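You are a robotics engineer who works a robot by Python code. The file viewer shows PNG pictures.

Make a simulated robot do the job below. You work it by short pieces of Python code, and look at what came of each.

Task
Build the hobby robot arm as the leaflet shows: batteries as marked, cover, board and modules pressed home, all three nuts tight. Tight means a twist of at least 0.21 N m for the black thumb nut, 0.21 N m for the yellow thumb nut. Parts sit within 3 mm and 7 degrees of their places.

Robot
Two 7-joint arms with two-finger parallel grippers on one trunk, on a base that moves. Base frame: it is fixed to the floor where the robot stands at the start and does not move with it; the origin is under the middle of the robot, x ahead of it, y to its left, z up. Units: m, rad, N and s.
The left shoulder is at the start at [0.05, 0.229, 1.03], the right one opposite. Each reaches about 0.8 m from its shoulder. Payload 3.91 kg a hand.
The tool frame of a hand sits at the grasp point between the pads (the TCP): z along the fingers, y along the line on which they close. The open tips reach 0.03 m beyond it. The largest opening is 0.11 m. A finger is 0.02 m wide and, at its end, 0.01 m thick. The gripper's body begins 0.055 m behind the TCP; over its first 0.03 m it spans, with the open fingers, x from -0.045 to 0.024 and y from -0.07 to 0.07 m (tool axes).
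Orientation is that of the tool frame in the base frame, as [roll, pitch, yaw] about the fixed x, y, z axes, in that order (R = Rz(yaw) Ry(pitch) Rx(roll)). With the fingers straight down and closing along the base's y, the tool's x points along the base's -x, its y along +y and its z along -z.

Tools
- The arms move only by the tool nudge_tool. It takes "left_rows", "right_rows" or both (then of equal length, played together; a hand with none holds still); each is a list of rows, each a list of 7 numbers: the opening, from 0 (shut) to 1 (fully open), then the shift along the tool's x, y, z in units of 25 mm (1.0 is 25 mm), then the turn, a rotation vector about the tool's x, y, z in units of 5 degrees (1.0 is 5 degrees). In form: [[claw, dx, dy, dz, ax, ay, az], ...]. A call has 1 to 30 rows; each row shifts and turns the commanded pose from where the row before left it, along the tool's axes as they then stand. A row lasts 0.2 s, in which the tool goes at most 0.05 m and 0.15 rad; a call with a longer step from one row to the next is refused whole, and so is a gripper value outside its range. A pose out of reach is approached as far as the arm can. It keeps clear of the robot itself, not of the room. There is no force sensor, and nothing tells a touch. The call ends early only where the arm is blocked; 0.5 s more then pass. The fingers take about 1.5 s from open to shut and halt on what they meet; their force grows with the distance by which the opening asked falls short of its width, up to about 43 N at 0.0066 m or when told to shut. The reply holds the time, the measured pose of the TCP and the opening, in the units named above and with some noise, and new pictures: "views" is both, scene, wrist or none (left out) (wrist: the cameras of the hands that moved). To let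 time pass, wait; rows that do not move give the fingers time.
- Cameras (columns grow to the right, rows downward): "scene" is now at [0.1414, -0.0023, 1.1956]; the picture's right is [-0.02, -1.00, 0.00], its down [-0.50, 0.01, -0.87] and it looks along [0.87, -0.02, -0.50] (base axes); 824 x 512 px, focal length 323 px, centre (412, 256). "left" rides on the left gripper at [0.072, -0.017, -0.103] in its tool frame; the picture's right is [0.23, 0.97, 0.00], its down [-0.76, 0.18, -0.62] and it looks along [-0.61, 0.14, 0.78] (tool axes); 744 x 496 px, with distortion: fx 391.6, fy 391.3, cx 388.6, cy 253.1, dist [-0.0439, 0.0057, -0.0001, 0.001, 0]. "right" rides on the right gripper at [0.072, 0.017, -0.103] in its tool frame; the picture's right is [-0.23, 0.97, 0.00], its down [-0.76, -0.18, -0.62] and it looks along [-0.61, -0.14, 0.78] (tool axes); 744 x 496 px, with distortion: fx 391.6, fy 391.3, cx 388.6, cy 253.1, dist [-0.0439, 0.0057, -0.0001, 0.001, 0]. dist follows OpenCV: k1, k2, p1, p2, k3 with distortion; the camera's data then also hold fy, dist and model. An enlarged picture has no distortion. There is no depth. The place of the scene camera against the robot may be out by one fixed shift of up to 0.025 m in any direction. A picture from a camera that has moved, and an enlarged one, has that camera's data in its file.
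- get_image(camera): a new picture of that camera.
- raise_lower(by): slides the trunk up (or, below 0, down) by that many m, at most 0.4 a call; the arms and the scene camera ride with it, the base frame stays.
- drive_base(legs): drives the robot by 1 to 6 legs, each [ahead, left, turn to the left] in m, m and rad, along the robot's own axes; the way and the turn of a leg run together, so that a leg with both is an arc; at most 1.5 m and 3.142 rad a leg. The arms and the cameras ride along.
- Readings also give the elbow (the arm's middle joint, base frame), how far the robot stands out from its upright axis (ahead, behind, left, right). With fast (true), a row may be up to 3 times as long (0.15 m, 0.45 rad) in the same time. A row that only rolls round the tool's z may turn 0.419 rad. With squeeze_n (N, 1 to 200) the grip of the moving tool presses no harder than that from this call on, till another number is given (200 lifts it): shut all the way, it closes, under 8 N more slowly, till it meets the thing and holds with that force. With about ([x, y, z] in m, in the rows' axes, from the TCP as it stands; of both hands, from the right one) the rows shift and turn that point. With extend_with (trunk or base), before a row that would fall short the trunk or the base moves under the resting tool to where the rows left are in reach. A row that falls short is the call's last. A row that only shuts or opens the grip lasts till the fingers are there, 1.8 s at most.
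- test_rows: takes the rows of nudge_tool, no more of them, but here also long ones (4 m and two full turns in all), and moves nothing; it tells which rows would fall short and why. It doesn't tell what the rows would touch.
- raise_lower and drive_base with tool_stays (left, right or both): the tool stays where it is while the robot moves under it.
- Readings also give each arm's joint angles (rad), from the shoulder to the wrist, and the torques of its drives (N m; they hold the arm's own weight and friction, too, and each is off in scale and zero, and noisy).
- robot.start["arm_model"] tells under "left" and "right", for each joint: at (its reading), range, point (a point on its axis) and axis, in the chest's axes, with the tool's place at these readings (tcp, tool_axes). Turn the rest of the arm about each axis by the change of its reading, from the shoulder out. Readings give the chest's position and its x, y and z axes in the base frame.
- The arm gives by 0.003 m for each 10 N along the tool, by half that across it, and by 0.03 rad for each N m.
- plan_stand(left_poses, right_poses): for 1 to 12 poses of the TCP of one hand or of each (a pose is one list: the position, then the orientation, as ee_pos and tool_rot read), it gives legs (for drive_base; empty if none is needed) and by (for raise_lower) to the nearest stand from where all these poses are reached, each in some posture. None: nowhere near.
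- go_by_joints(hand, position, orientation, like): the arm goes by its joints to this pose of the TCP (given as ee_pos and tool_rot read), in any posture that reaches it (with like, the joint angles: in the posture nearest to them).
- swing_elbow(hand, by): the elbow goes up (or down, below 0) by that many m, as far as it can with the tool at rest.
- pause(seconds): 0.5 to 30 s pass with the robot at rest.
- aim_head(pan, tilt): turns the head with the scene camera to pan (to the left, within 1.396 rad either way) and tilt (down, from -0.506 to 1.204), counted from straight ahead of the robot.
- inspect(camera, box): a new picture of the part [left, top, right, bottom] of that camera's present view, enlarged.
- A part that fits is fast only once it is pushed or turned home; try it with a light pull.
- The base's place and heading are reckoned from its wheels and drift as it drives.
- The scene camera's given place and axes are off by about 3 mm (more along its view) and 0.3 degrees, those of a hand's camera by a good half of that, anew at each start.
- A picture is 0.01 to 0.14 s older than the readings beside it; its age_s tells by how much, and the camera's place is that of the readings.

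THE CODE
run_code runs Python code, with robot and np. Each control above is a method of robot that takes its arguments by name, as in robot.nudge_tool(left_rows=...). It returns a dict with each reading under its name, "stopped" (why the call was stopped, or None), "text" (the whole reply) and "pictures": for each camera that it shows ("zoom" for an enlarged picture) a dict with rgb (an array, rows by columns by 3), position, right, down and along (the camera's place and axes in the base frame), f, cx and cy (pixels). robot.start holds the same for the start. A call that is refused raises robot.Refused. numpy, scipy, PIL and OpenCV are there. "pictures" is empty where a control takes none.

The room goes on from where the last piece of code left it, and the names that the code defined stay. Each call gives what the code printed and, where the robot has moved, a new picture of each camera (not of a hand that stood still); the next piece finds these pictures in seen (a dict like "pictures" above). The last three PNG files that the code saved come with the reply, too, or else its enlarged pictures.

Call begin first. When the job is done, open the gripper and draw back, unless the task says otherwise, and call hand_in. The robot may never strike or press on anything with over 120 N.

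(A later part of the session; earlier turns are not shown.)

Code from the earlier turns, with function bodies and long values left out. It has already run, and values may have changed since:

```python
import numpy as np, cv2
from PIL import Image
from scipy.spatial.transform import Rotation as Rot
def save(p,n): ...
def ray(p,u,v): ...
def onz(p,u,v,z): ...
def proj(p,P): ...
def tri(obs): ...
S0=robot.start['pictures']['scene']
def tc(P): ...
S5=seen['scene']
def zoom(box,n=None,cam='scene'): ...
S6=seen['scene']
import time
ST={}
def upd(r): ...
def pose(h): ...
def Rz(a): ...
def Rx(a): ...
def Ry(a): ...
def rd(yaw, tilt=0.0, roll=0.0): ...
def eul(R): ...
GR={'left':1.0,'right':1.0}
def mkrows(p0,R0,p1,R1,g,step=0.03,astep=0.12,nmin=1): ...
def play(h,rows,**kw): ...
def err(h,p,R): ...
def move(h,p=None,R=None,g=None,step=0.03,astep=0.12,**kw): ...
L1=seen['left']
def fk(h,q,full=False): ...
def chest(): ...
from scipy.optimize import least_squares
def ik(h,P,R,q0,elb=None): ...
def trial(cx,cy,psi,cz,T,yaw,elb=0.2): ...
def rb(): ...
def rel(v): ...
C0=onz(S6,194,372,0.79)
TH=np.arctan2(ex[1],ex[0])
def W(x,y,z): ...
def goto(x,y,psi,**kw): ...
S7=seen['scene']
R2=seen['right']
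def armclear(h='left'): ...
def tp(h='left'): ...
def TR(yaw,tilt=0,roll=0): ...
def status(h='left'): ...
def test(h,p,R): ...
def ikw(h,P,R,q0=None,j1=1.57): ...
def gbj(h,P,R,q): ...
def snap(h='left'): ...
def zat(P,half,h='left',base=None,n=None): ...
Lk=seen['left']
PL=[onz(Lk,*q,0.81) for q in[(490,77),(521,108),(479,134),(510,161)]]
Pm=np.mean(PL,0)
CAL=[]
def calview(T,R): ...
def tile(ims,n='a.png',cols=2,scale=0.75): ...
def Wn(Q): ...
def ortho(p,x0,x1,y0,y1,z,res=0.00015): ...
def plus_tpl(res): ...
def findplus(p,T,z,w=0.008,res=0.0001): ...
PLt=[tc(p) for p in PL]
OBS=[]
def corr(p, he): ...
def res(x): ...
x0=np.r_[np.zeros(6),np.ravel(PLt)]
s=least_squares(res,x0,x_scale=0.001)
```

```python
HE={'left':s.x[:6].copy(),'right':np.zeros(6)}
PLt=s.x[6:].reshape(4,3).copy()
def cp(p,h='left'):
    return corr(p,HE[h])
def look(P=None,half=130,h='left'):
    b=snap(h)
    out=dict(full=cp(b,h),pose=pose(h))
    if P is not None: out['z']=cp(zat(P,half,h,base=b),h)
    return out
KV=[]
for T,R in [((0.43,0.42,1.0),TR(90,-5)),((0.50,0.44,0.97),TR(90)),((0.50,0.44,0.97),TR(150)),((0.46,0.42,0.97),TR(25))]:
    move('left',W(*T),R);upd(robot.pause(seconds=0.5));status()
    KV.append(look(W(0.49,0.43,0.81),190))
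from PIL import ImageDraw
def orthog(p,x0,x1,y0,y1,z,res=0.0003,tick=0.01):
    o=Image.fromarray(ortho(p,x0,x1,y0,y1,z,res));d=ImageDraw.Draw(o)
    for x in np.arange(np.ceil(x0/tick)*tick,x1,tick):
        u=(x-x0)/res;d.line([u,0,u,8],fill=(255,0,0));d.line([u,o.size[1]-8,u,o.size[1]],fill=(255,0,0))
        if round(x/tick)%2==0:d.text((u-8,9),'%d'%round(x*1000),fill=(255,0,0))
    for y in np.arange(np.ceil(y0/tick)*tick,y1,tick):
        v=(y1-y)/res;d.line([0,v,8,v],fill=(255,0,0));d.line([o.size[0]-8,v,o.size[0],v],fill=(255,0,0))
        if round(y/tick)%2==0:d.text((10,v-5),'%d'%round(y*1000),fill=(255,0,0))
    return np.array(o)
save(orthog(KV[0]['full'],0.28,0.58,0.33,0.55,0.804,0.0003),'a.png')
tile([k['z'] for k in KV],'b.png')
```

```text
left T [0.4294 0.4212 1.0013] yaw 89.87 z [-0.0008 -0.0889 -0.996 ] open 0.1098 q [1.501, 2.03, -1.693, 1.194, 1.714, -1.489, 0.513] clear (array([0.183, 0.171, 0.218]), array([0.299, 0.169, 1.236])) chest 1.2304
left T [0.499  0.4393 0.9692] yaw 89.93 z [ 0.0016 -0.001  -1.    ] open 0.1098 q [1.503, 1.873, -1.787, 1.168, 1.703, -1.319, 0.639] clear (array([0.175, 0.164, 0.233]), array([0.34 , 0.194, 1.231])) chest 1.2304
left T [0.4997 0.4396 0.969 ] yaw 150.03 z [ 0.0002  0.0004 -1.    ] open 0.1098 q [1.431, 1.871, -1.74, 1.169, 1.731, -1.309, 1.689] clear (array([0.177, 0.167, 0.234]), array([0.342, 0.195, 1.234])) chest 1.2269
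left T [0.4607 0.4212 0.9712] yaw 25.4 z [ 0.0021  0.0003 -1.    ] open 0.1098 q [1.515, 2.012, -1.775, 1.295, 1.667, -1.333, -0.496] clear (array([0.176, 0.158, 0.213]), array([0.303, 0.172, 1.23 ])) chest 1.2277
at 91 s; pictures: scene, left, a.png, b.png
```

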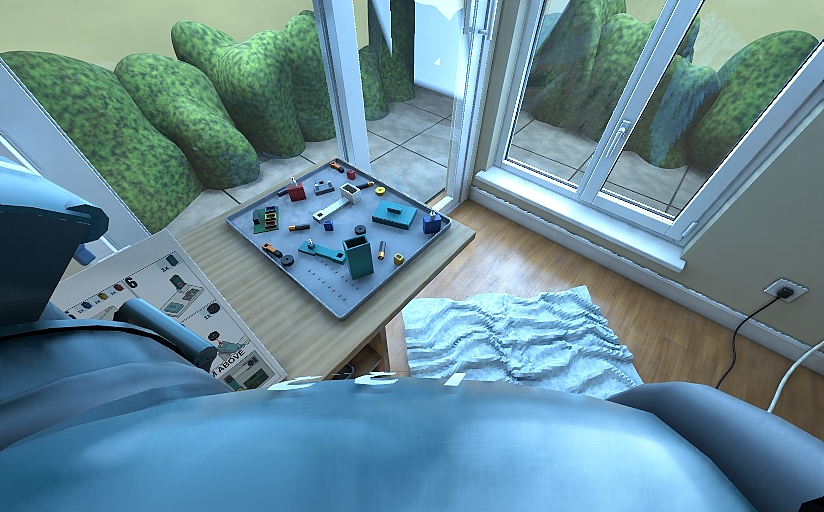

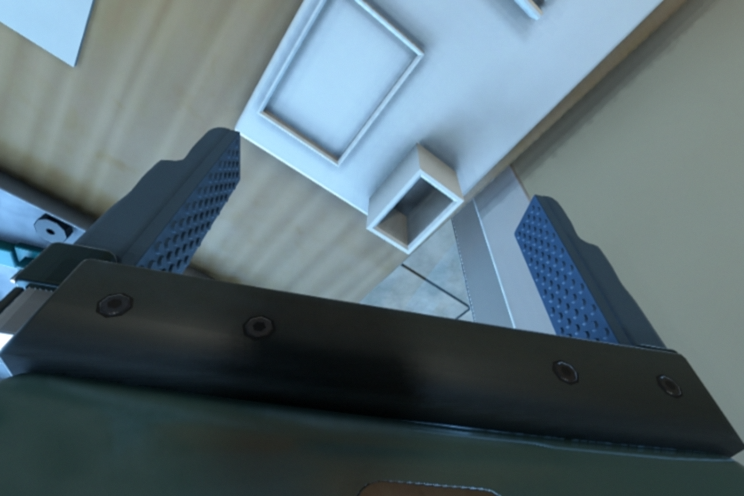

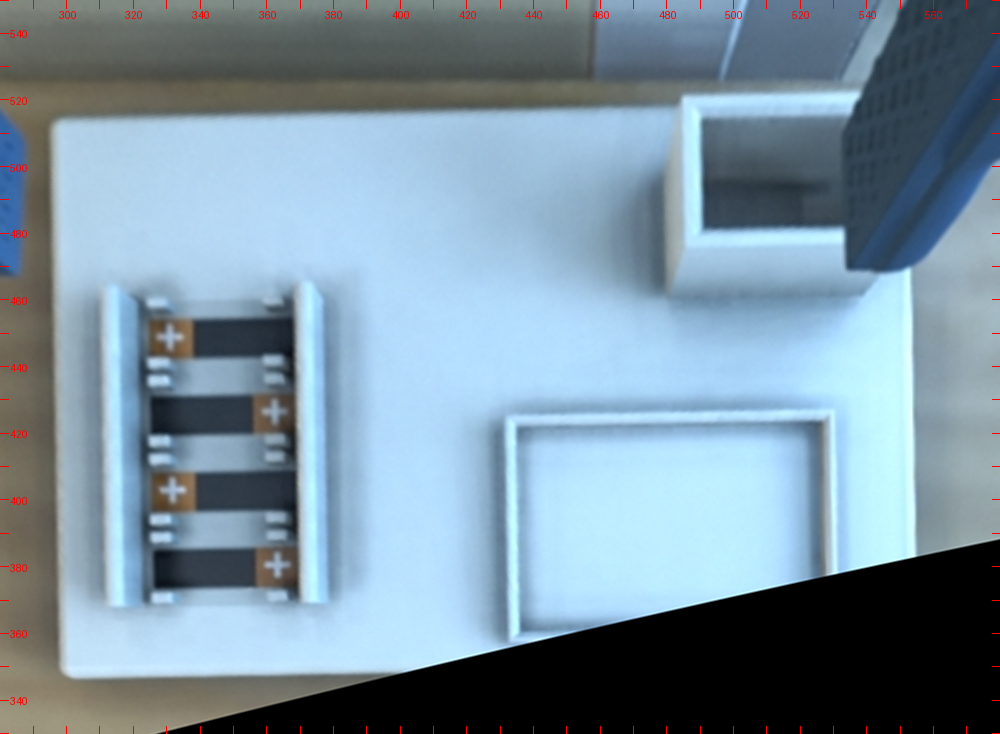

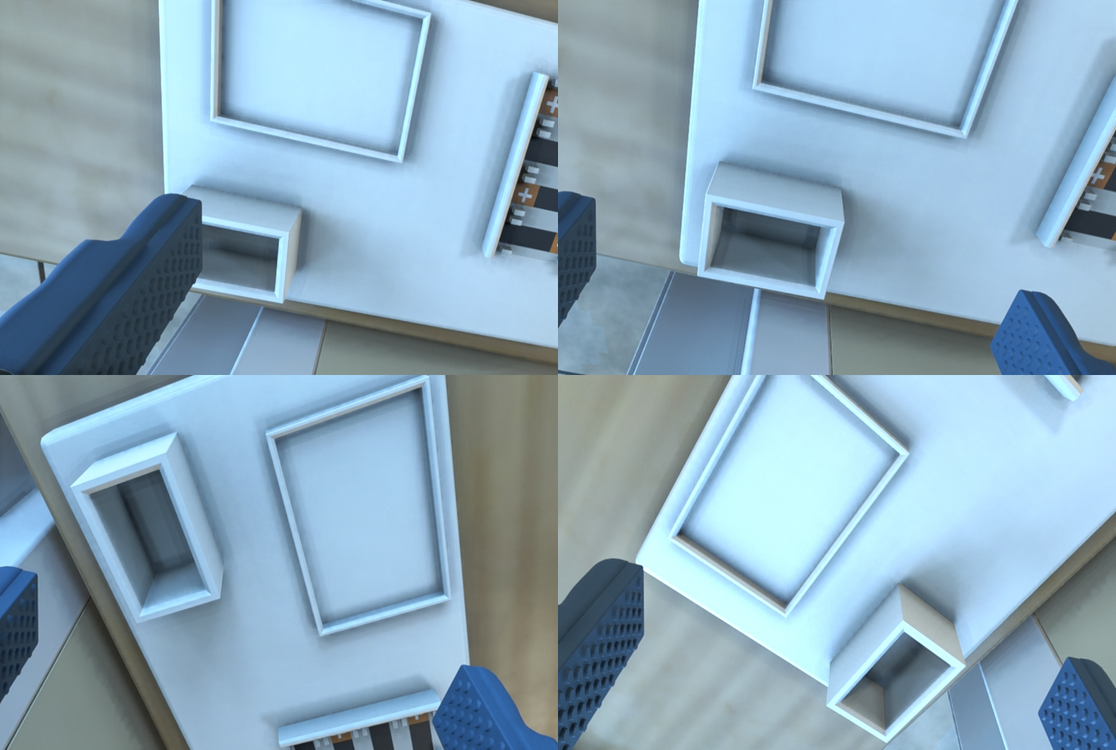

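```python
def triT(obs):
    X,e=tri(obs);return tc(X),e
k=1/0.75
z0,z1,z2,z3=[v['z'] for v in KV]
def tl(i,u,v,w=744,h=None,cols=2,s=0.75,ims=None):
    h=h or ims[0]['rgb'].shape[0]
    return (ims[i],u/s-(i%cols)*w,v/s-(i//cols)*h)
ims=[z0,z1,z2,z3];print(z0['rgb'].shape)
# socket outer top corners
print('sock front-left',triT([tl(0,288,232,ims=ims),tl(1,843,222,ims=ims),tl(2,212,600,ims=ims),tl(3,902,623,ims=ims)]))
print('sock back-left',triT([tl(0,282,304,ims=ims),tl(1,824,299,ims=ims),tl(2,138,621,ims=ims),tl(3,968,664,ims=ims)]))
print('sock front-right',triT([tl(1,705,196,ims=ims),tl(2,166,457,ims=ims),tl(3,827,707,ims=ims)]))
print('sock back-right',triT([tl(1,697,275,ims=ims),tl(2,71,486,ims=ims),tl(3,886,745,ims=ims)]))
print('frame back-left',triT([tl(0,403,163,ims=ims),tl(1,967,138,ims=ims),tl(2,320,637,ims=ims),tl(3,911,452,ims=ims)]))
print('frame back-right',triT([tl(0,210,123,ims=ims),tl(1,752,90,ims=ims),tl(2,266,431,ims=ims),tl(3,786,617,ims=ims)]))
# window frame's left edge (a vertical line)
def vline(obs):
    A=[];b=[]
    for p,u,v in obs:
        o,d=ray(p,u,v);n=np.array([-d[1],d[0]]);n/=np.linalg.norm(n);A.append(n);b.append(n@o[:2])
    X=np.linalg.lstsq(np.array(A),np.array(b),rcond=None)[0];return tc(np.r_[X,0]),np.array(A)@X-b
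print(vline([(S0,380,100),(S5,468,100),(S6,438,100),(S7,150,86)]))
print(vline([(cp(Lk),362,260),(cp(L1),292,240),(KV[3]['full'],455,230)]))
print(vline([(cp(Lk),316,260),(cp(L1),258,240),(KV[3]['full'],487,230)]))
```

```text
(500, 744, 3)
sock front-left (array([0.4808, 0.4611, 0.8467]), [0.0014, 0.0007, 0.003, 0.0016])
sock back-left (array([0.4792, 0.4995, 0.845 ]), [0.0005, 0.0007, 0.0005, 0.0006])
sock front-right (array([0.5381, 0.4608, 0.8502]), [0.0012, 0.0011, 0.001])
sock back-right (array([0.5385, 0.4989, 0.8491]), [0.0004, 0.0006, 0.0004])
frame back-left (array([0.4314, 0.4239, 0.8111]), [0.0005, 0.0007, 0.0008, 0.0007])
frame back-right (array([0.5287, 0.426 , 0.8111]), [0.0011, 0.0008, 0.0002, 0.0013])
(array([0.437 , 0.5356, 0.    ]), array([-0.0083,  0.0152,  0.0179, -0.0273]))
(array([0.4411, 0.4295, 0.    ]), array([ 0.0094, -0.0108,  0.0017]))
(array([0.4957, 0.5459, 0.    ]), array([ 0.0052, -0.0054,  0.0003]))
at 91 s; pictures: none, as the robot has not moved
```

```python
print('floor/wall',tc(onz(R2,300,286,0)),tc(onz(R2,380,284,0)))
WV=[]
for T,R in [((0.34,0.41,1.08),TR(55,30)),((0.64,0.41,1.08),TR(115,30))]:
    move('left',W(*T),R);upd(robot.pause(seconds=0.5));status()
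    WV.append(look())
save(WV[0]['full'],'a.png')
```

```text
floor/wall [1.3056 0.5579 0.    ] [0.9381 0.5591 0.    ]
left T [0.3408 0.4091 1.0802] yaw 54.4 z [ 0.2786  0.4073 -0.8698] open 0.1098 q [1.621, 2.555, -1.499, 1.578, 1.646, -1.166, -0.255] clear (array([0.224, 0.176, 0.196]), array([0.194, 0.048, 1.218])) chest 1.2293
left T [0.6399 0.4107 1.0822] yaw 115.14 z [-0.2049  0.4546 -0.8668] open 0.1098 q [1.347, 1.679, -1.316, 1.574, 1.077, -1.658, 1.669] clear (array([0.18 , 0.181, 0.202]), array([0.398, 0.215, 1.237])) chest 1.2291
at 96 s; pictures: scene, left, a.png
```

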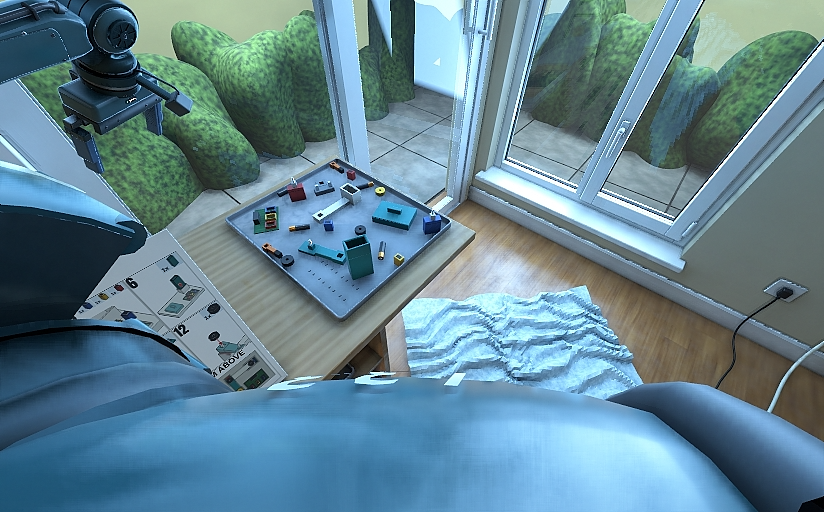

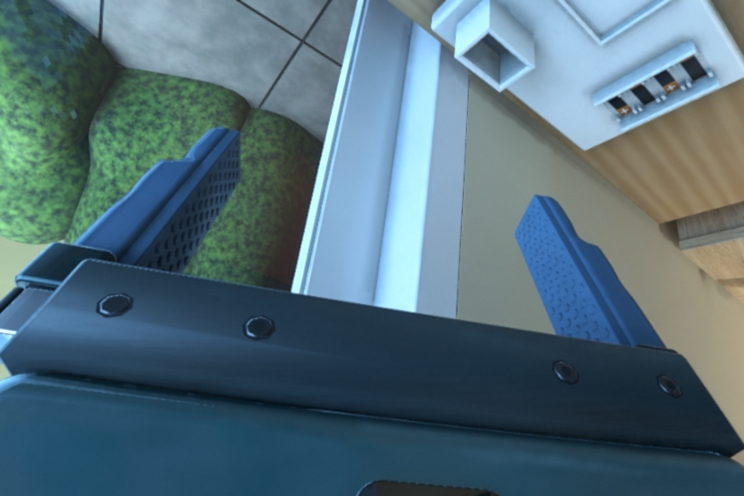

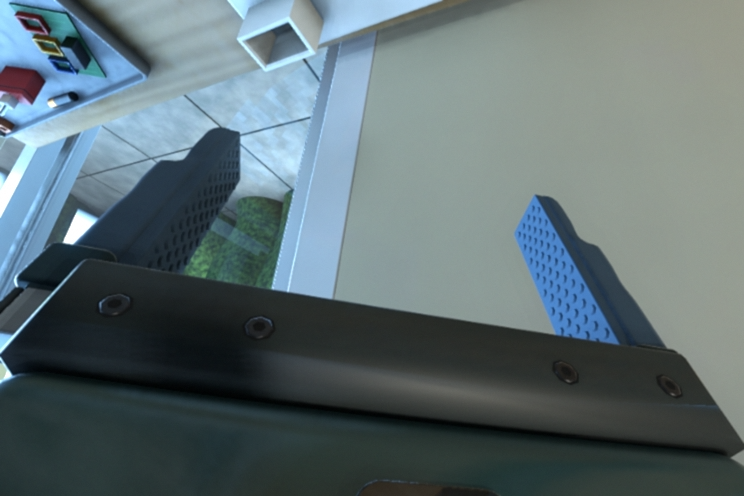

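```python
a,b=WV[0]['full'],WV[1]['full']
print(vline([(a,334,297),(a,376,35),(b,456,315),(b,468,80)]))
print(vline([(a,288,290),(a,339,45),(b,416,310),(b,441,55)]))
```

```text
(array([0.4608, 0.5596, 0.    ]), array([-0.0015,  0.0015, -0.0011,  0.0011]))
(array([0.5069, 0.5575, 0.    ]), array([-0.0016,  0.0016, -0.0003,  0.0003]))
at 96 s; pictures: none, as the robot has not moved
```

```python
TV=[]
for T,R in [((0.82,0.38,1.0),TR(90,0)),((0.90,0.30,1.02),TR(50)),((0.85,0.20,1.05),TR(50))]:
    move('left',W(*T),R);upd(robot.pause(seconds=0.5));status()
    TV.append(look())
save(TV[0]['full'],'a.png');save(TV[1]['full'],'b.png')
SZ=zoom([222,150,462,325],'c.png')
```

```text
left T [0.8192 0.3778 1.0009] yaw 89.98 z [-0.0036  0.002  -1.    ] open 0.1098 q [1.384, 1.096, -1.372, 0.766, 1.485, -1.536, 1.026] clear (array([0.149, 0.148, 0.283]), array([0.574, 0.207, 1.204])) chest 1.2297
left T [0.9017 0.302  1.02  ] yaw 50.11 z [ 0.0062 -0.0013 -1.    ] open 0.1098 q [1.433, 0.925, -1.349, 0.808, 1.436, -1.588, 0.541] clear (array([0.155, 0.155, 0.321]), array([0.623, 0.186, 1.206])) chest 1.2297
left T [0.8504 0.1987 1.0497] yaw 50.11 z [-0.0016 -0.0026 -1.    ] open 0.1098 q [1.429, 1.178, -1.347, 1.506, 1.513, -1.662, 0.99] clear (array([0.159, 0.159, 0.256]), array([0.551, 0.214, 1.215])) chest 1.2296
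at 102 s; pictures: scene, left, a.png, b.png, c.png
```

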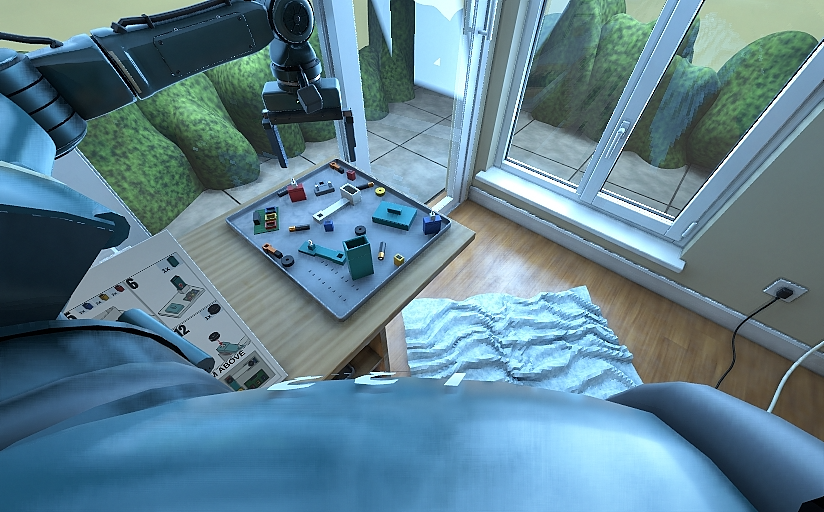

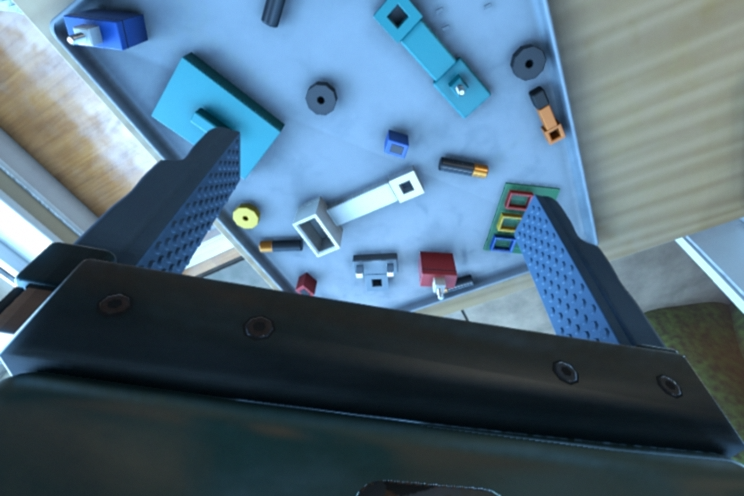

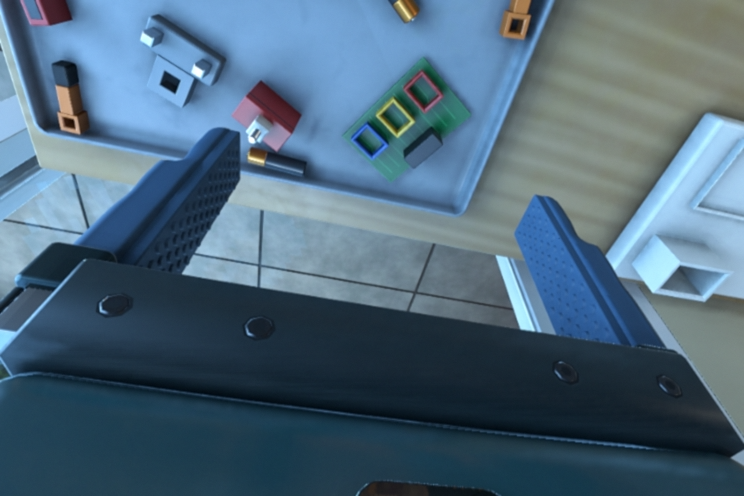

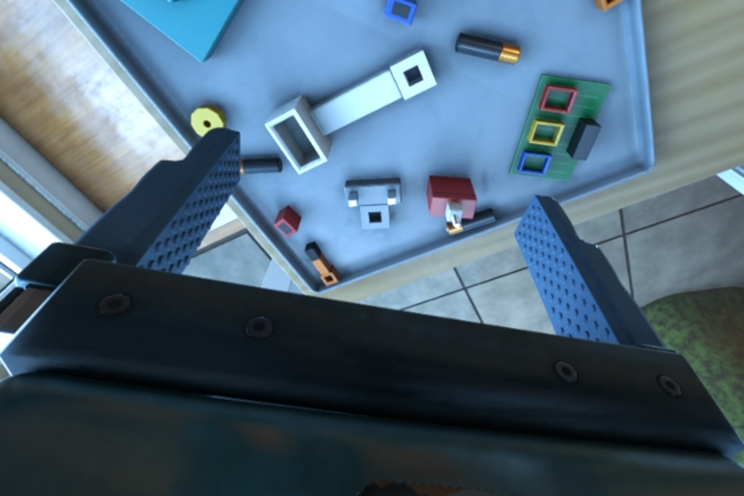

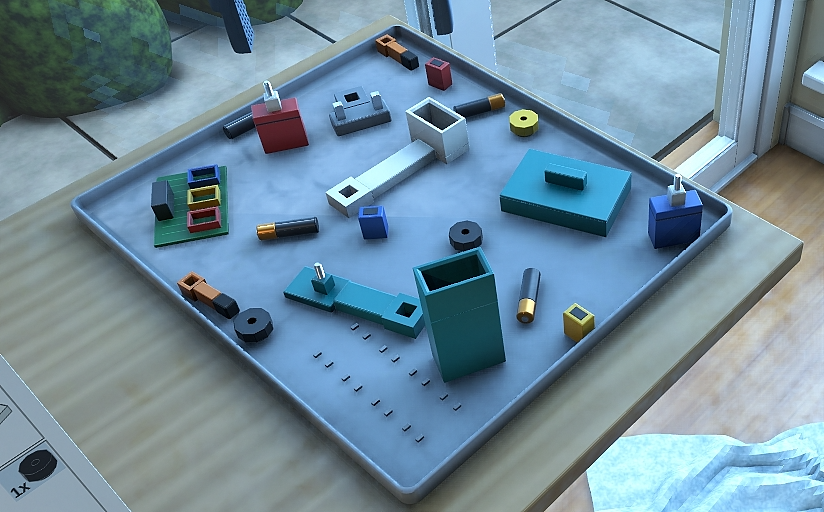

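```python
print(triT([(TV[1]['full'],610,83),(TV[0]['full'],471,116),(TV[2]['full'],560,188)]))
print(triT([(TV[1]['full'],542,74),(TV[0]['full'],424,57),(TV[2]['full'],506,182)]))
save(orthog(SZ,0.72,1.14,0.05,0.54,0.795,0.0005,0.02),'a.png')
save(orthog(TV[2]['full'],0.72,1.14,0.05,0.54,0.795,0.0005,0.02),'b.png')
```

```text
(array([0.7446, 0.4003, 0.7819]), [0.0012, 0.0004, 0.0009])
(array([0.7954, 0.3657, 0.7856]), [0.0004, 0.0003, 0.0007])
at 102 s; pictures: a.png, b.png
```

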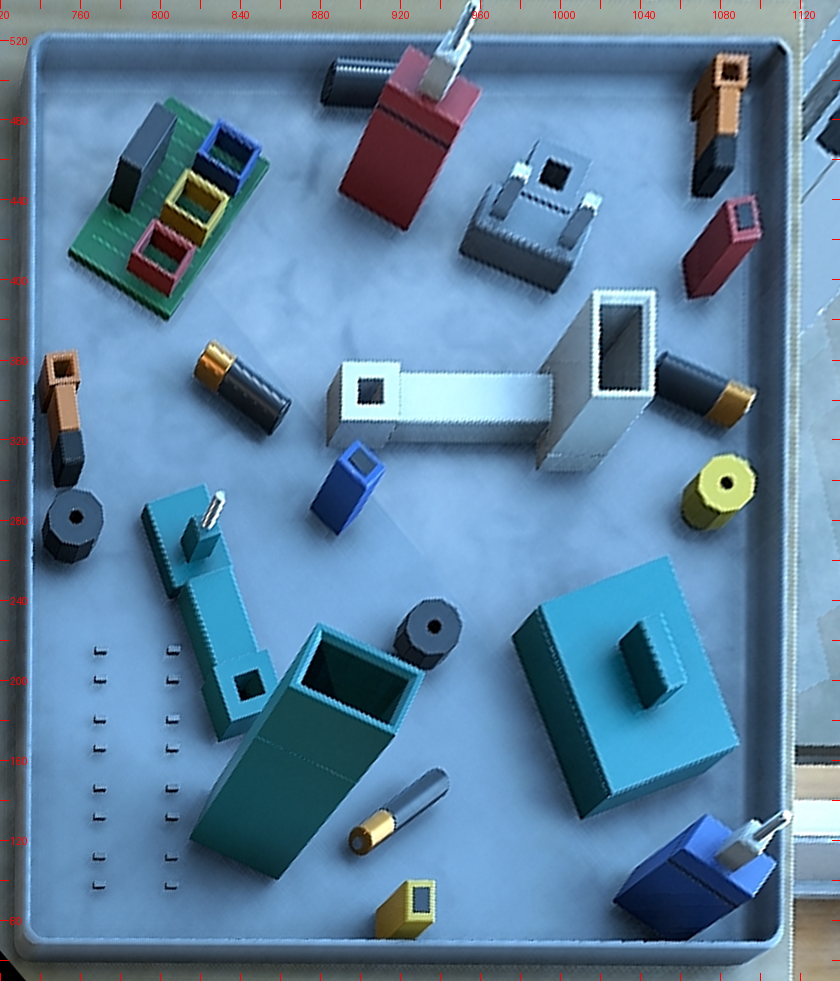

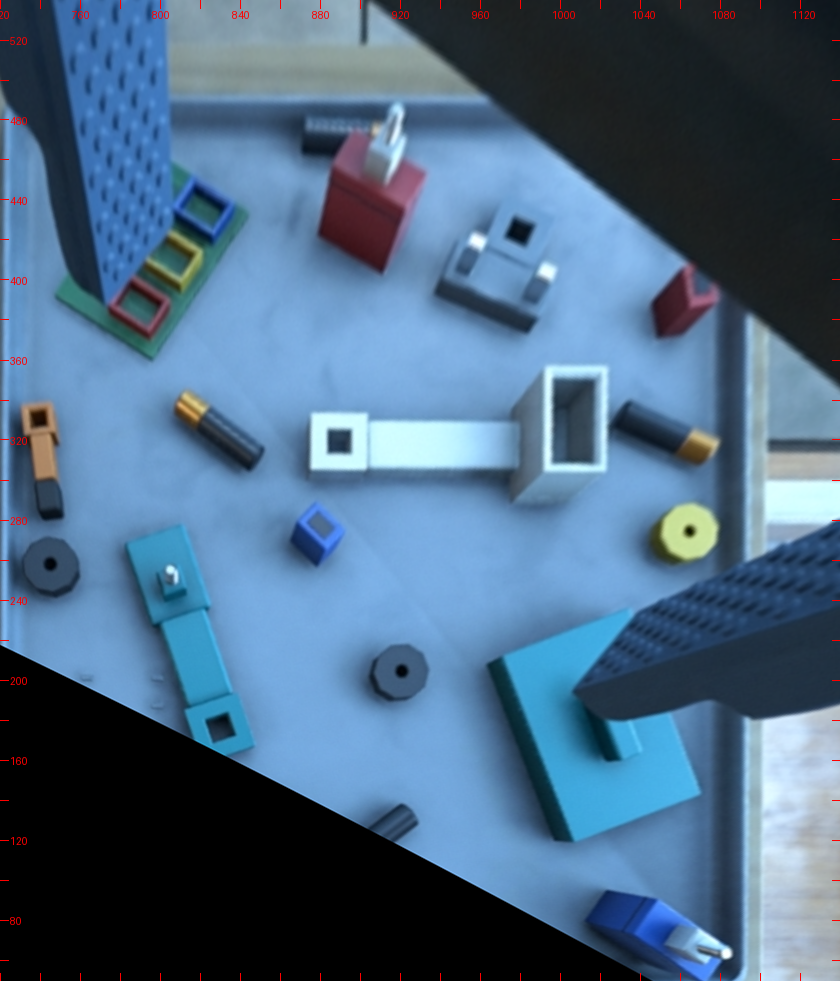

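```python
def toolpts(v,pts):
    p,R=v['pose'];return p+np.atleast_2d(pts)@R.T
def grip(g,h='left',**kw):
    GR[h]=g;return upd(robot.nudge_tool(**{h+'_rows':[[g,0,0,0,0,0,0]]},**kw))
def draw(p,segs,col=(255,0,0),img=None,w=1):
    img=(p['rgb'] if img is None else img).copy()
    for a,b in segs:
        uv=proj(p,np.linspace(a,b,8));
        cv2.polylines(img,[np.round(uv*16).astype(np.int32)],False,col,w,cv2.LINE_AA,4)
    return img
FV=[];ims=[]
for g in (0.5,0.15,0.0):
    grip(g);upd(robot.pause(seconds=0.5))
    v=look(toolpts(dict(pose=pose('left')),[0,0,0.015])[0],110 if g>0.3 else 75);v['open']=ST['left_opening'];FV.append(v);w=v['open']/2;print(v['open'])
    segs=[]
    for sgn in(-1,1):
        c=toolpts(v,[[0.01,sgn*w,0.0],[0.01,sgn*w,0.03],[-0.01,sgn*w,0.03],[-0.01,sgn*w,0.0],[0.01,sgn*(w+0.01),0.03]])
        segs+=[(c[0],c[1]),(c[1],c[2]),(c[2],c[3]),(c[1],c[4])]
    ims.append(draw(v['z'],segs))
ims.append(zoom([240,30,380,180]))
tile(ims,scale=0.8)
```

```text
0.0553
0.0165
0.0002
at 106 s; pictures: scene, left, a.png
```

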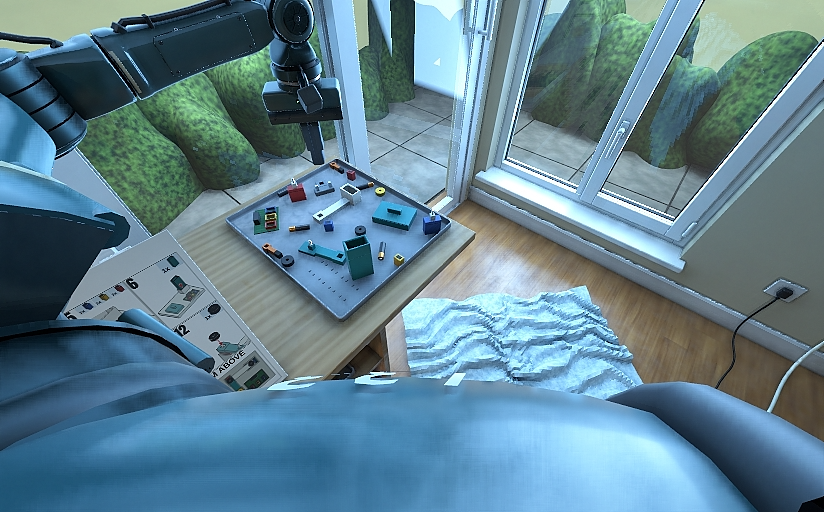

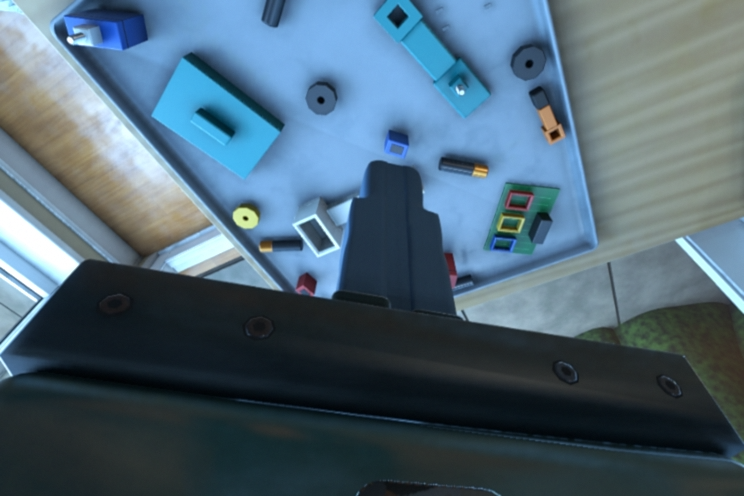

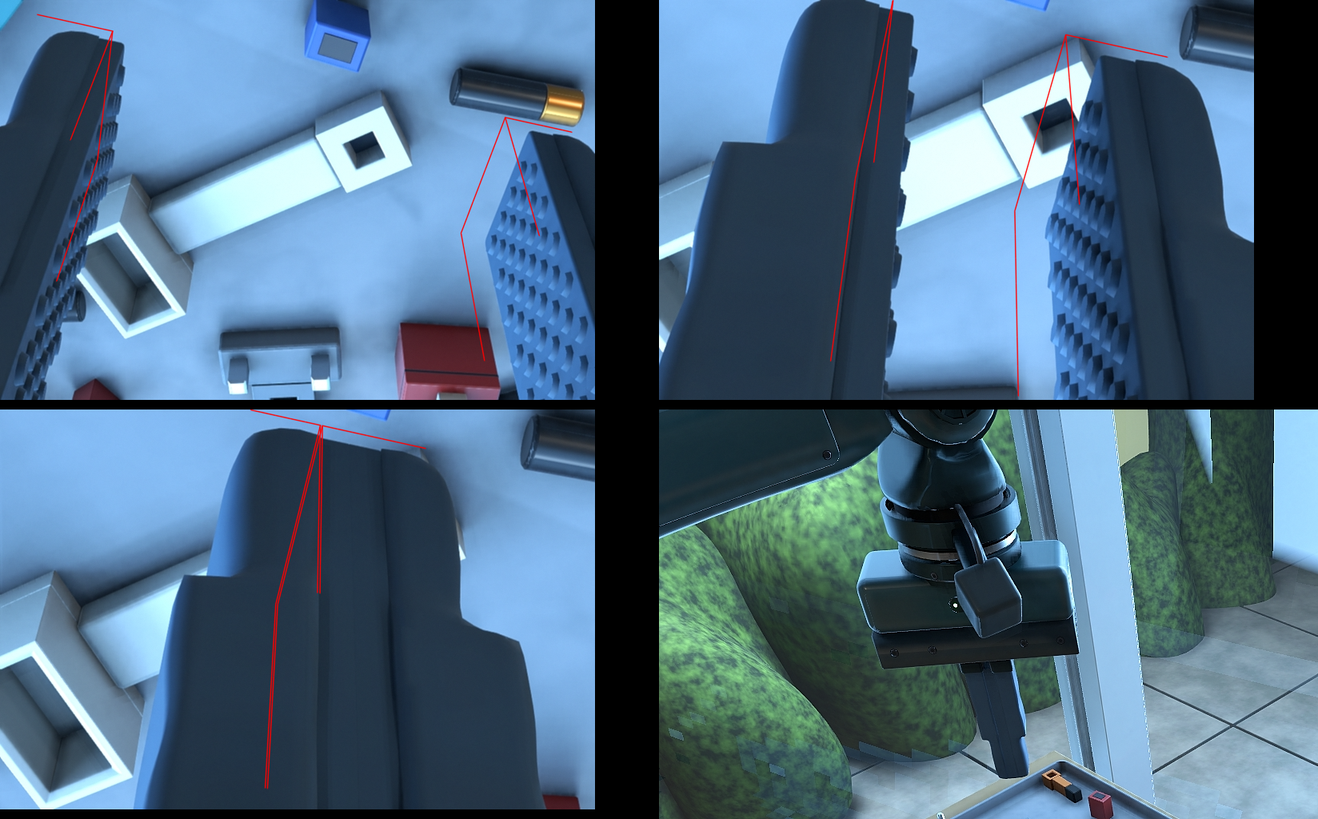

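```python
def camtool(p,ps):
    P,R=ps;Rc=np.stack([p['right'],p['down'],p['along']],1)
    return R.T@(p['position']-P),R.T@Rc
for c in CAL:
    t,Rr=camtool(c['full'],c['pose']);print(t*1000,Rr[:,0],Rr[:,2])
for v in FV:
    print(camtool(v['full'],v['pose'])[0]*1000,camtool(v['z'],v['pose'])[0]*1000,proj(v['full'],toolpts(v,[0.01,0,0.03])))
v=FV[2];print({k:v['z'][k] for k in('f','cx','cy')})
a=cv2.resize(v['full']['rgb'][130:260,300:480],None,fx=5,fy=5,interpolation=cv2.INTER_CUBIC);save(a,'a.png')
```

```text
[  72.5449  -15.7939 -103.8856] [ 0.2272  0.9739 -0.0001] [-0.6086  0.1422  0.7806]
[  71.9978  -17.9143 -103.0276] [ 0.2285  0.9735 -0.0001] [-0.6064  0.1424  0.7823]
[  72.2707  -16.6364 -103.1966] [ 0.2261  0.9741 -0.0002] [-0.6074  0.1412  0.7817]
[  72.3567  -17.0944 -102.7826] [0.2291 0.9734 0.    ] [-0.6053  0.1424  0.7832]
[  72.1894  -17.9858 -104.2375] [ 0.2253  0.9743 -0.0005] [-0.6055  0.1405  0.7833]
[  72.8209  -16.6417 -102.7282] [0.2275 0.9738 0.0003] [-0.6061  0.1413  0.7827]
[  72.3197  -16.9394 -102.9287] [ 0.2278  0.9737 -0.0006] [-0.6076  0.1426  0.7814]
[  73.3887  -15.6651 -103.8251] [0.2283 0.9736 0.0021] [-0.6061  0.1404  0.7829]
[  72.7279  -17.4086 -104.0219] [0.2297 0.9732 0.0016] [-0.6077  0.1421  0.7815]
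[  72.4382  -16.4935 -101.3915] [ 0.2261  0.9741 -0.0015] [-0.6069  0.142   0.782 ]
[  73.0512  -15.756  -103.9715] [0.2285 0.9735 0.0011] [-0.6079  0.1418  0.7812]
[  71.6437  -13.3359 -104.373 ] [  71.6437  -13.3359 -104.373 ] [[387.8762 159.2973]]
[  71.6437  -13.3359 -104.3731] [  71.6437  -13.3359 -104.3731] [[387.8582 159.291 ]]
[  71.6437  -13.3359 -104.373 ] [  71.6437  -13.3359 -104.373 ] [[387.8762 159.2973]]
{'f': 1933.4, 'cx': 405.1, 'cy': 484.1}
at 106 s; pictures: a.png
```

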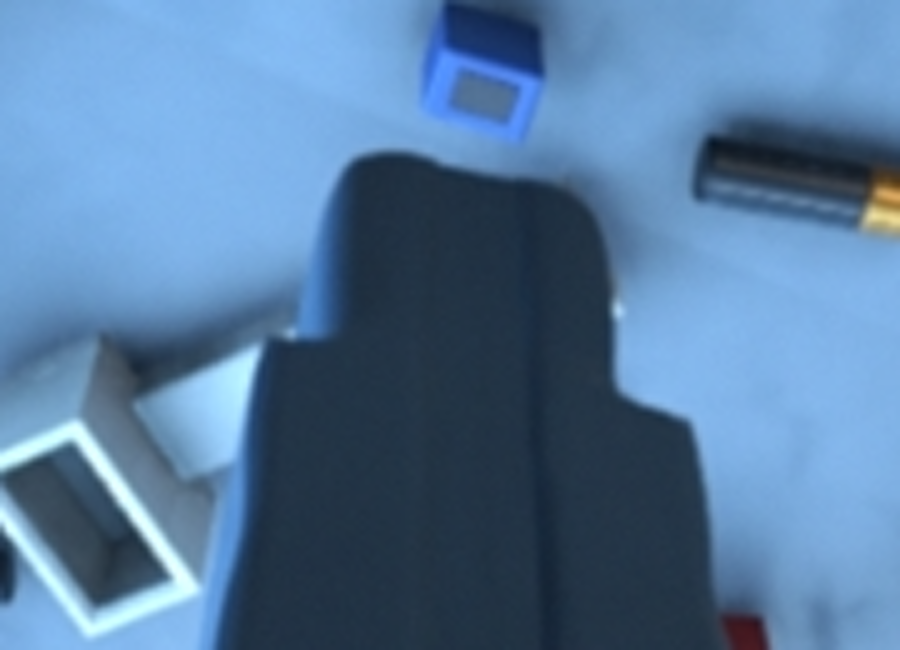

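```python
def ortho3(M):
    U,_,Vt=np.linalg.svd(M);return U@Vt
tN=np.array([0.0724,-0.0168,-0.1032]);RN=ortho3(np.mean([camtool(c['full'],c['pose'])[1] for c in CAL],0));print(RN.T)
NOM={'left':(tN,RN),'right':(tN*[1,-1,1],np.diag([1,-1,1.])@RN@np.diag([-1,1,1.]))}
def fuse(p,ps,h='left'):
    t,Rn=NOM[h];Rc=ortho3(np.stack([p['right'],p['down'],p['along']],1));R2=Rc@Rn.T
    R=ortho3(R2+ps[1]);P=0.5*(ps[0]+np.array(p['position'])-R@t);return P,R
def setcam(p,ps,ct):
    q=dict(p);q['position']=ps[0]+ps[1]@ct[0];q['right'],q['down'],q['along']=(ps[1]@ct[1]).T;q['pose']=ps;return q
def ctof(he,h='left'):
    t,Rn=NOM[h];return t+Rn@he[:3],Rn@Rot.from_rotvec(he[3:6]).as_matrix()
for c in CAL: c['fp']=fuse(c['full'],c['pose'])
I0=(np.zeros(3),np.eye(3))
FO=[(FV[0]['z'],0.0553,-1,125/.8,41/.8),(FV[0]['z'],0.0553,1,530/.8,132/.8),(FV[1]['z'],0.0165,-1,913/.8-824,13/.8),(FV[1]['z'],0.0165,1,1101/.8-824,56/.8),
    (Lk,0.1098,-1,240,132),(Lk,0.1098,1,535,195.5)]
def res(x):
    ct=ctof(x[:6]);Pp=x[6:18].reshape(4,3);fx,fb,fz=x[18:21];off=x[21:].reshape(-1,3);e=[]
    for k,m,uv in OBS:
        P,R=CAL[k]['fp'];p=setcam(CAL[k]['z'],(P+off[k],R),ct);e.append((proj(p,Wn(Pp[m]))[0]-uv)/p['f']*np.linalg.norm(Wn(Pp[m])[0]-p['position'])/0.0001)
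    ef=[]
    for p,w,sg,u,v in FO:
        p=setcam(p,I0,ct);ef.append((proj(p,[fx,sg*(w/2+fb),fz])[0]-[u,v])/p['f']*0.15/0.00025)
    return np.concatenate(e+ef+[x[:3]/0.0017,x[3:6]/0.003,[(fx-0.01)/0.0006,(fz-0.03)/0.0005,fb/0.002],off.ravel()/0.00045])
x0=np.r_[np.zeros(6),np.ravel(PLt),0.01,0.0005,0.03,np.zeros(33)]
s=least_squares(res,x0,x_scale=0.001);print(s.x[:3]*1000,np.degrees(s.x[3:6]),s.x[6:18].reshape(4,3),s.x[18:21]*1000,(s.x[21:]*1000).reshape(-1,3).T.round(2))
n=2*len(OBS);print(np.std(s.fun[:n]),s.fun[n:n+12])
print('sd',np.sqrt(np.diag(np.linalg.inv(s.jac.T@s.jac)))[:9]*1000)
HE['left']=s.x[:6].copy();PLt=s.x[6:18].reshape(4,3).copy();CT={'left':ctof(HE['left']),'right':NOM['right']};print(CT)
```

```text
[[ 0.2276  0.9737  0.0002]
 [-0.7615  0.1781 -0.6232]
 [-0.6069  0.1417  0.7821]]
[-0.1095  0.3796  1.6503] [-0.0387 -0.0464 -0.0527] [[0.3624 0.3814 0.8037]
 [0.3311 0.4039 0.8036]
 [0.3618 0.4274 0.8037]
 [0.3304 0.4499 0.8037]] [ 9.5883  0.7174 29.7245] [[ 0.06 -0.4   0.41  0.25  0.1   0.25  0.15  0.43 -0.46 -0.15 -0.63]
 [ 0.29  0.15  0.31  0.18 -0.89 -0.16  0.03  0.67 -0.46 -0.19  0.06]
 [ 0.29 -0.33  0.18 -0.21  0.28  0.01  0.06  0.13  0.1  -0.51 -0.01]]
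0.40742506971884695 [-0.4044  1.2202  0.2753 -0.355   0.1671  0.6414  0.454  -0.134   0.0104 -0.9286 -0.5711 -0.9038]
sd [0.288  0.5424 0.6781 1.8558 1.5798 1.7105 0.1814 0.2012 1.0461]
{'left': (array([ 0.0711, -0.0166, -0.1021]), array([[ 0.2278, -0.7609, -0.6076],
       [ 0.9737,  0.1789,  0.141 ],
       [ 0.0014, -0.6237,  0.7816]])), 'right': (array([ 0.0724,  0.0168, -0.1032]), array([[-0.2276, -0.7615, -0.6069],
       [ 0.9737, -0.1781, -0.1417],
       [-0.0002, -0.6232,  0.7821]]))}
at 106 s; pictures: none, as the robot has not moved
```

```python
from scipy.ndimage import gaussian_filter1d
def TP(ps): return tc(ps[0]),Rz(-TH)@ps[1]
def mkview(p,psT,op,h='left'):
    q=setcam(p,psT,CT[h]);q['open']=op;q['hand']=h;return q
def look(P=None,half=130,h='left'):
    """P in table coordinates; returns (full, zoom) views in table coordinates"""
    b=snap(h);ps=TP(fuse(b,pose(h),h));op=ST[h+'_opening'];f=mkview(b,ps,op,h)
    if P is None: return f
    z=mkview(zat(np.array(P,float),half,h,base=f),ps,op,h);z['full']=f
    return z
def intool(v): return mkview(v,I0,v['open'],v['hand'])
def Wn(Q): return np.atleast_2d(Q)   # views now live in table coordinates
def uncorr(p,he):
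    R2=np.stack([p['right'],p['down'],p['along']],1);Rc=R2@Rot.from_rotvec(he[3:6]).as_matrix().T
    q=dict(p);q['position']=p['position']-Rc@he[:3];q['right'],q['down'],q['along']=Rc.T;return q
heold=np.r_[0.0009555,0.0009344,0.0003676,np.radians([-0.0643,-0.1886,-0.2925])]
KVS=[mkview(c['z'],TP(c['fp']),0.11) for c in CAL]+[mkview(c['z'],TP(fuse(uncorr(c['full'],heold),c['pose'])),0.11) for c in KV]
KVF=[mkview(c['full'],TP(c['fp']),0.11) for c in CAL]+[mkview(c['full'],TP(fuse(uncorr(c['full'],heold),c['pose'])),0.11) for c in KV]
def fproj(p,P):
    P=P-p['position'];z=P@p['along'];x=P@p['right']/z;y=P@p['down']/z
    if p.get('dist') is not None:
        k1,k2,p1,p2,k3=p['dist'];r2=x*x+y*y;s=1+k1*r2+k2*r2*r2
        x,y=x*s+2*p1*x*y+p2*(r2+2*x*x),y*s+p1*(r2+2*y*y)+2*p2*x*y
    return np.stack([p['cx']+p['f']*x,p['cy']+p.get('fy',p['f'])*y],-1),z
def rect(cx,cy,hx,hy,z):
    c=[np.array([cx+a*hx,cy+b*hy,z]) for a,b in((-1,-1),(1,-1),(1,1),(-1,1))];return [(c[i],c[(i+1)%4]) for i in range(4)]
def posts(cx,cy,hx,hy,z0,z1): return [(np.array([cx+a*hx,cy+b*hy,z0]),np.array([cx+a*hx,cy+b*hy,z1])) for a in(-1,1) for b in(-1,1)]
def box(cx,cy,hx,hy,z0,z1): return (np.array([cx,cy,(z0+z1)/2]),np.eye(3),np.array([hx,hy,(z1-z0)/2]))
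def ring(cx,cy,hx,hy,t,z0,z1): return [box(cx-hx+t/2,cy,t/2,hy,z0,z1),box(cx+hx-t/2,cy,t/2,hy,z0,z1),box(cx,cy-hy+t/2,hx,t/2,z0,z1),box(cx,cy+hy-t/2,hx,t/2,z0,z1)]
def xf(segs,occ,P,R): return [(P+R@a,P+R@b) for a,b in segs],[(P+R@c,R@r,h) for c,r,h in occ]
def prm_pose(d,pre=''):
    return np.array([d[pre+'x'],d[pre+'y'],d[pre+'z']]),Rot.from_euler('xyz',[d.get(pre+'rx',0),d.get(pre+'ry',0),d[pre+'rz']]).as_matrix()
def handocc(v):
    if 'pose' not in v: return []
    w=v['open']/2;o=[box(-0.0105,0,0.036,0.072,-0.09,-0.0535)]
    for s in(-1,1): o+=[box(0,s*(w+0.0055),0.0112,0.0068,0.0,0.0312),box(0,s*(w+0.009),0.013,0.0105,-0.055,0.01)]
    return xf([],o,*v['pose'])[1]
def hidden(o,P,occ,shrink=0.0004):
    hid=np.zeros(len(P),bool)
    for c,R,h in occ:
        a=(o-c)@R;d=(P-o)@R;h=np.maximum(h-shrink,1e-5)
        with np.errstate(divide='ignore',invalid='ignore'):
            t1=(-h-a)/d;t2=(h-a)/d
        tn=np.nanmax(np.minimum(t1,t2),1);tf=np.nanmin(np.maximum(t1,t2),1)
        hid|=(tn<tf)&(tn<1)&(tf>0)
    return hid
def samples(v,segs,occ,ds):
    idx=[];ts=[]
    for i,(a,b) in enumerate(segs):
        L=np.linalg.norm(b-a);n=max(1,int((L-0.002)/ds))
        t=(0.001+(np.arange(n)+0.5)*(L-0.002)/n)/L if L>0.003 else np.array([0.5])
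        idx+=[i]*len(t);ts+=list(t)
    idx=np.array(idx);ts=np.array(ts);S=np.array(segs);P=S[idx,0]+(S[idx,1]-S[idx,0])*ts[:,None]
    uv,z=fproj(v,P);H,Wd=v['rgb'].shape[:2]
    ok=(z>0.02)&(uv[:,0]>4)&(uv[:,0]<Wd-5)&(uv[:,1]>4)&(uv[:,1]<H-5)&~hidden(v['position'],P,occ+handocc(v)+v.get('occ',[]))
    return idx[ok],ts[ok],P[ok],uv[ok],z[ok],S
def edgesearch(v,segs,occ,w,ds,thr=2.0):
    idx,ts,P,uv,z,S=samples(v,segs,occ,ds)
    if len(idx)==0: return None
    d=S[idx,1]-S[idx,0];d/=np.linalg.norm(d,axis=1)[:,None]
    tg=fproj(v,P+d*ds/2)[0]-uv;ln=np.linalg.norm(tg,axis=1);n=np.stack([-tg[:,1],tg[:,0]],1)/ln[:,None]
    ppm=v['f']/z;sp=0.00005 if v['f']>900 else 0.0001;m=int(w/sp)+8;k=np.arange(-m,m+1)*sp
    if 'fimg' not in v: v['fimg']=(v['rgb'].astype(np.float32)/255)**0.7*255
    pr=0
    for a in(-0.8,-0.4,0,0.4,0.8):
        pts=uv[:,None]+a*tg[:,None]+(k[None,:]*ppm[:,None])[...,None]*n[:,None]
        pr=pr+cv2.remap(v['fimg'],pts[...,0].astype(np.float32),pts[...,1].astype(np.float32),cv2.INTER_LINEAR,borderMode=cv2.BORDER_REPLICATE)/5
    sg=max(1.0/np.mean(ppm)/sp,2)
    g=np.linalg.norm(gaussian_filter1d(pr,sg,axis=1,order=1),axis=2)*sg
    pk=np.zeros_like(g,bool);pk[:,1:-1]=(g[:,1:-1]>=g[:,:-2])&(g[:,1:-1]>g[:,2:]);pk&=(abs(k)<=w)[None]
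    sc=np.where(pk,np.sqrt(g)*np.exp(-0.5*(k/(0.8*w))**2)[None],0);j=sc.argmax(1);gg=g[np.arange(len(j)),j]
    ok=(sc.max(1)>0)&(gg>thr)&(ln>0.25*ds/2*ppm)
    return dict(idx=idx[ok],t=ts[ok],n=n[ok],m=(uv+(k[j]*ppm)[:,None]*n)[ok],ppm=ppm[ok],w=np.clip(gg[ok]/8,0.3,1),ntot=len(idx))
def efit(build,prm,free,views,ws=(0.003,0.0015,0.0008),ds=0.003,voff=0.0,verbose=True,thr=2.0):
    """free: name->prior sigma. build(prm,view)->(segs,occ)"""
    names=list(free);sig=np.array([free[k] for k in names]);p0=np.array([prm[k] for k in names]);nv=len(views)*3 if voff else 0
    x=np.zeros(len(names)+nv)
    def cur(x):
        d=dict(prm);d.update(zip(names,p0+x[:len(names)]*sig));return d
    def vw(i,x):
        if not voff: return views[i]
        v=dict(views[i]);o=x[len(names)+3*i:len(names)+3*i+3]*voff;v['position']=v['position']+o
        if 'pose' in v: v['pose']=(v['pose'][0]+o,v['pose'][1])
        return v
    for v in views:
        if 'fimg' not in v: v['fimg']=(v['rgb'].astype(np.float32)/255)**0.7*255
    for w in ws:
        M=[edgesearch(vw(i,x),*build(cur(x),views[i]),w,ds,thr) for i in range(len(views))]
        def rr(x):
            d=cur(x);e=[np.zeros(0)]
            for i,m in enumerate(M):
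                if m is None or len(m['idx'])==0: continue
                S=np.array(build(d,views[i])[0]);P=S[m['idx'],0]+(S[m['idx'],1]-S[m['idx'],0])*m['t'][:,None]
                e.append(((fproj(vw(i,x),P)[0]-m['m'])*m['n']).sum(1)/m['ppm'])
            return np.concatenate(e)
        wt=np.concatenate([np.zeros(0)]+[m['w'] for m in M if m is not None])
        e0=rr(x);J=np.stack([(rr(x+0.01*np.eye(len(x))[k])-e0)/0.01 for k in range(len(x))],1);dx=np.zeros(len(x))
        for it in range(12):
            e=e0+J@dx;c=max(w*0.3,0.00025);ww=wt/(1+(e/c)**2)/0.0005**2
            A=J.T@(J*ww[:,None])+np.eye(len(x));dx=np.linalg.solve(A,-J.T@(ww*e0)-x)
        x=x+dx
    e=rr(x);d=cur(x);sd=np.sqrt(np.diag(np.linalg.inv(A)))[:len(names)]*sig
    d['_in']=int((abs(e)<0.0004).sum());d['_n']=sum(m['ntot'] for m in M if m is not None);d['_views']=[vw(i,x) for i in range(len(views))];d['_sd']=dict(zip(names,sd))
    if verbose:
        u=lambda k,a: np.degrees(a) if k[-2:] in('rx','ry','rz') else a*1000
        print('fit %d/%d med %.2f |'%(d['_in'],d['_n'],np.median(abs(e))*1000 if len(e) else -1),' '.join('%s=%.2f(%.2f)'%(k,u(k,d[k]),u(k,q)) for k,q in zip(names,sd)))
    return d
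def over(v,build,prm,col=(255,0,0),img=None):
    img=(v['rgb'] if img is None else img).copy();segs,occ=build(prm,v)
    uv=samples(v,segs,occ,max(0.0003,4*0.2/v['f']))[3]
    for u in uv: cv2.circle(img,(int(u[0]*16),int(u[1]*16)),10,col,-1,cv2.LINE_AA,4)
    return img
def kit_local(d):
    segs=rect(0,0,d['px'],d['py'],-0.0006);occ=[box(0,0,d['px'],d['py'],-0.02,-0.001)]
    segs+=rect(d['sx'],d['sy'],d['shx'],d['shy'],d['sh'])+rect(d['sx'],d['sy'],d['shx']-d['st'],d['shy']-d['st'],d['sh2'])+posts(d['sx'],d['sy'],d['shx'],d['shy'],0.002,d['sh']-0.002)
    occ+=ring(d['sx'],d['sy'],d['shx'],d['shy'],d['st'],0,d['sh']-0.001)
    segs+=rect(d['fx'],d['fy'],d['fhx'],d['fhy'],d['fh'])+rect(d['fx'],d['fy'],d['fhx']-d['ft'],d['fhy']-d['ft'],d['fh2'])
    occ+=ring(d['fx'],d['fy'],d['fhx'],d['fhy'],d['ft'],0,min(d['fh'],d['fh2']))
    if d.get('label',1):
        for i in range(4):
            y=d['by']+(i-1.5)*d['bp'];segs+=rect(d['bx'],y,d['bhx'],d['bhy'],0)
            for a in(-1,1):
                for b in(-1,1): occ.append(box(d['bx']+a*0.017,y+b*0.009,0.004,0.002,0,0.008))
    for a in(-1,1): occ.append(box(d['bx']+a*0.029,d['by'],0.003,0.046,0,0.014))
    return segs,occ
def kit(d,v=None): return xf(*kit_local(d),*prm_pose(d))
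KIT=dict(x=0.426,y=0.4335,z=0.8037,rz=0.014,px=0.129,py=0.084,sx=0.084,sy=0.045,shx=0.0295,shy=0.0195,sh=0.044,sh2=0.042,st=0.004,fx=0.0545,fy=-0.042,fhx=0.049,fhy=0.034,fh=0.007,fh2=0.006,ft=0.003,bx=-0.0799,by=-0.0168,bp=0.023,bhx=0.0222,bhy=0.0057)
t0=time.time()
vs=[KVS[i] for i in(0,1,3,5,7,10,11,12,13,14)]+[KVF[i] for i in(0,3,4,7,11)]
fr={k:0.002 for k in KIT};fr['rz']=0.02
K1=efit(kit,KIT,fr,vs,ws=(0.003,0.002,0.0012,0.0008),voff=0.0005);print(time.time()-t0)
tile([over(K1['_views'][i],kit,K1) for i in(1,7,8,9)],scale=0.9)
```

```text
fit 4776/5077 med 0.08 | x=424.49(0.14) y=434.04(0.17) z=801.74(0.43) rz=0.87(0.01) px=129.65(0.19) py=84.60(0.13) sx=84.81(0.13) sy=44.77(0.09) shx=29.32(0.06) shy=19.48(0.04) sh=43.85(0.19) sh2=42.03(0.19) st=4.91(0.05) fx=55.02(0.09) fy=-42.91(0.07) fhx=48.33(0.08) fhy=33.30(0.06) fh=8.59(0.16) fh2=7.60(0.17) ft=2.95(0.04) bx=-78.32(0.12) by=-17.54(0.04) bp=23.12(0.04) bhx=22.13(0.05) bhy=5.98(0.02)
7.295419931411743
at 106 s; pictures: a.png
```

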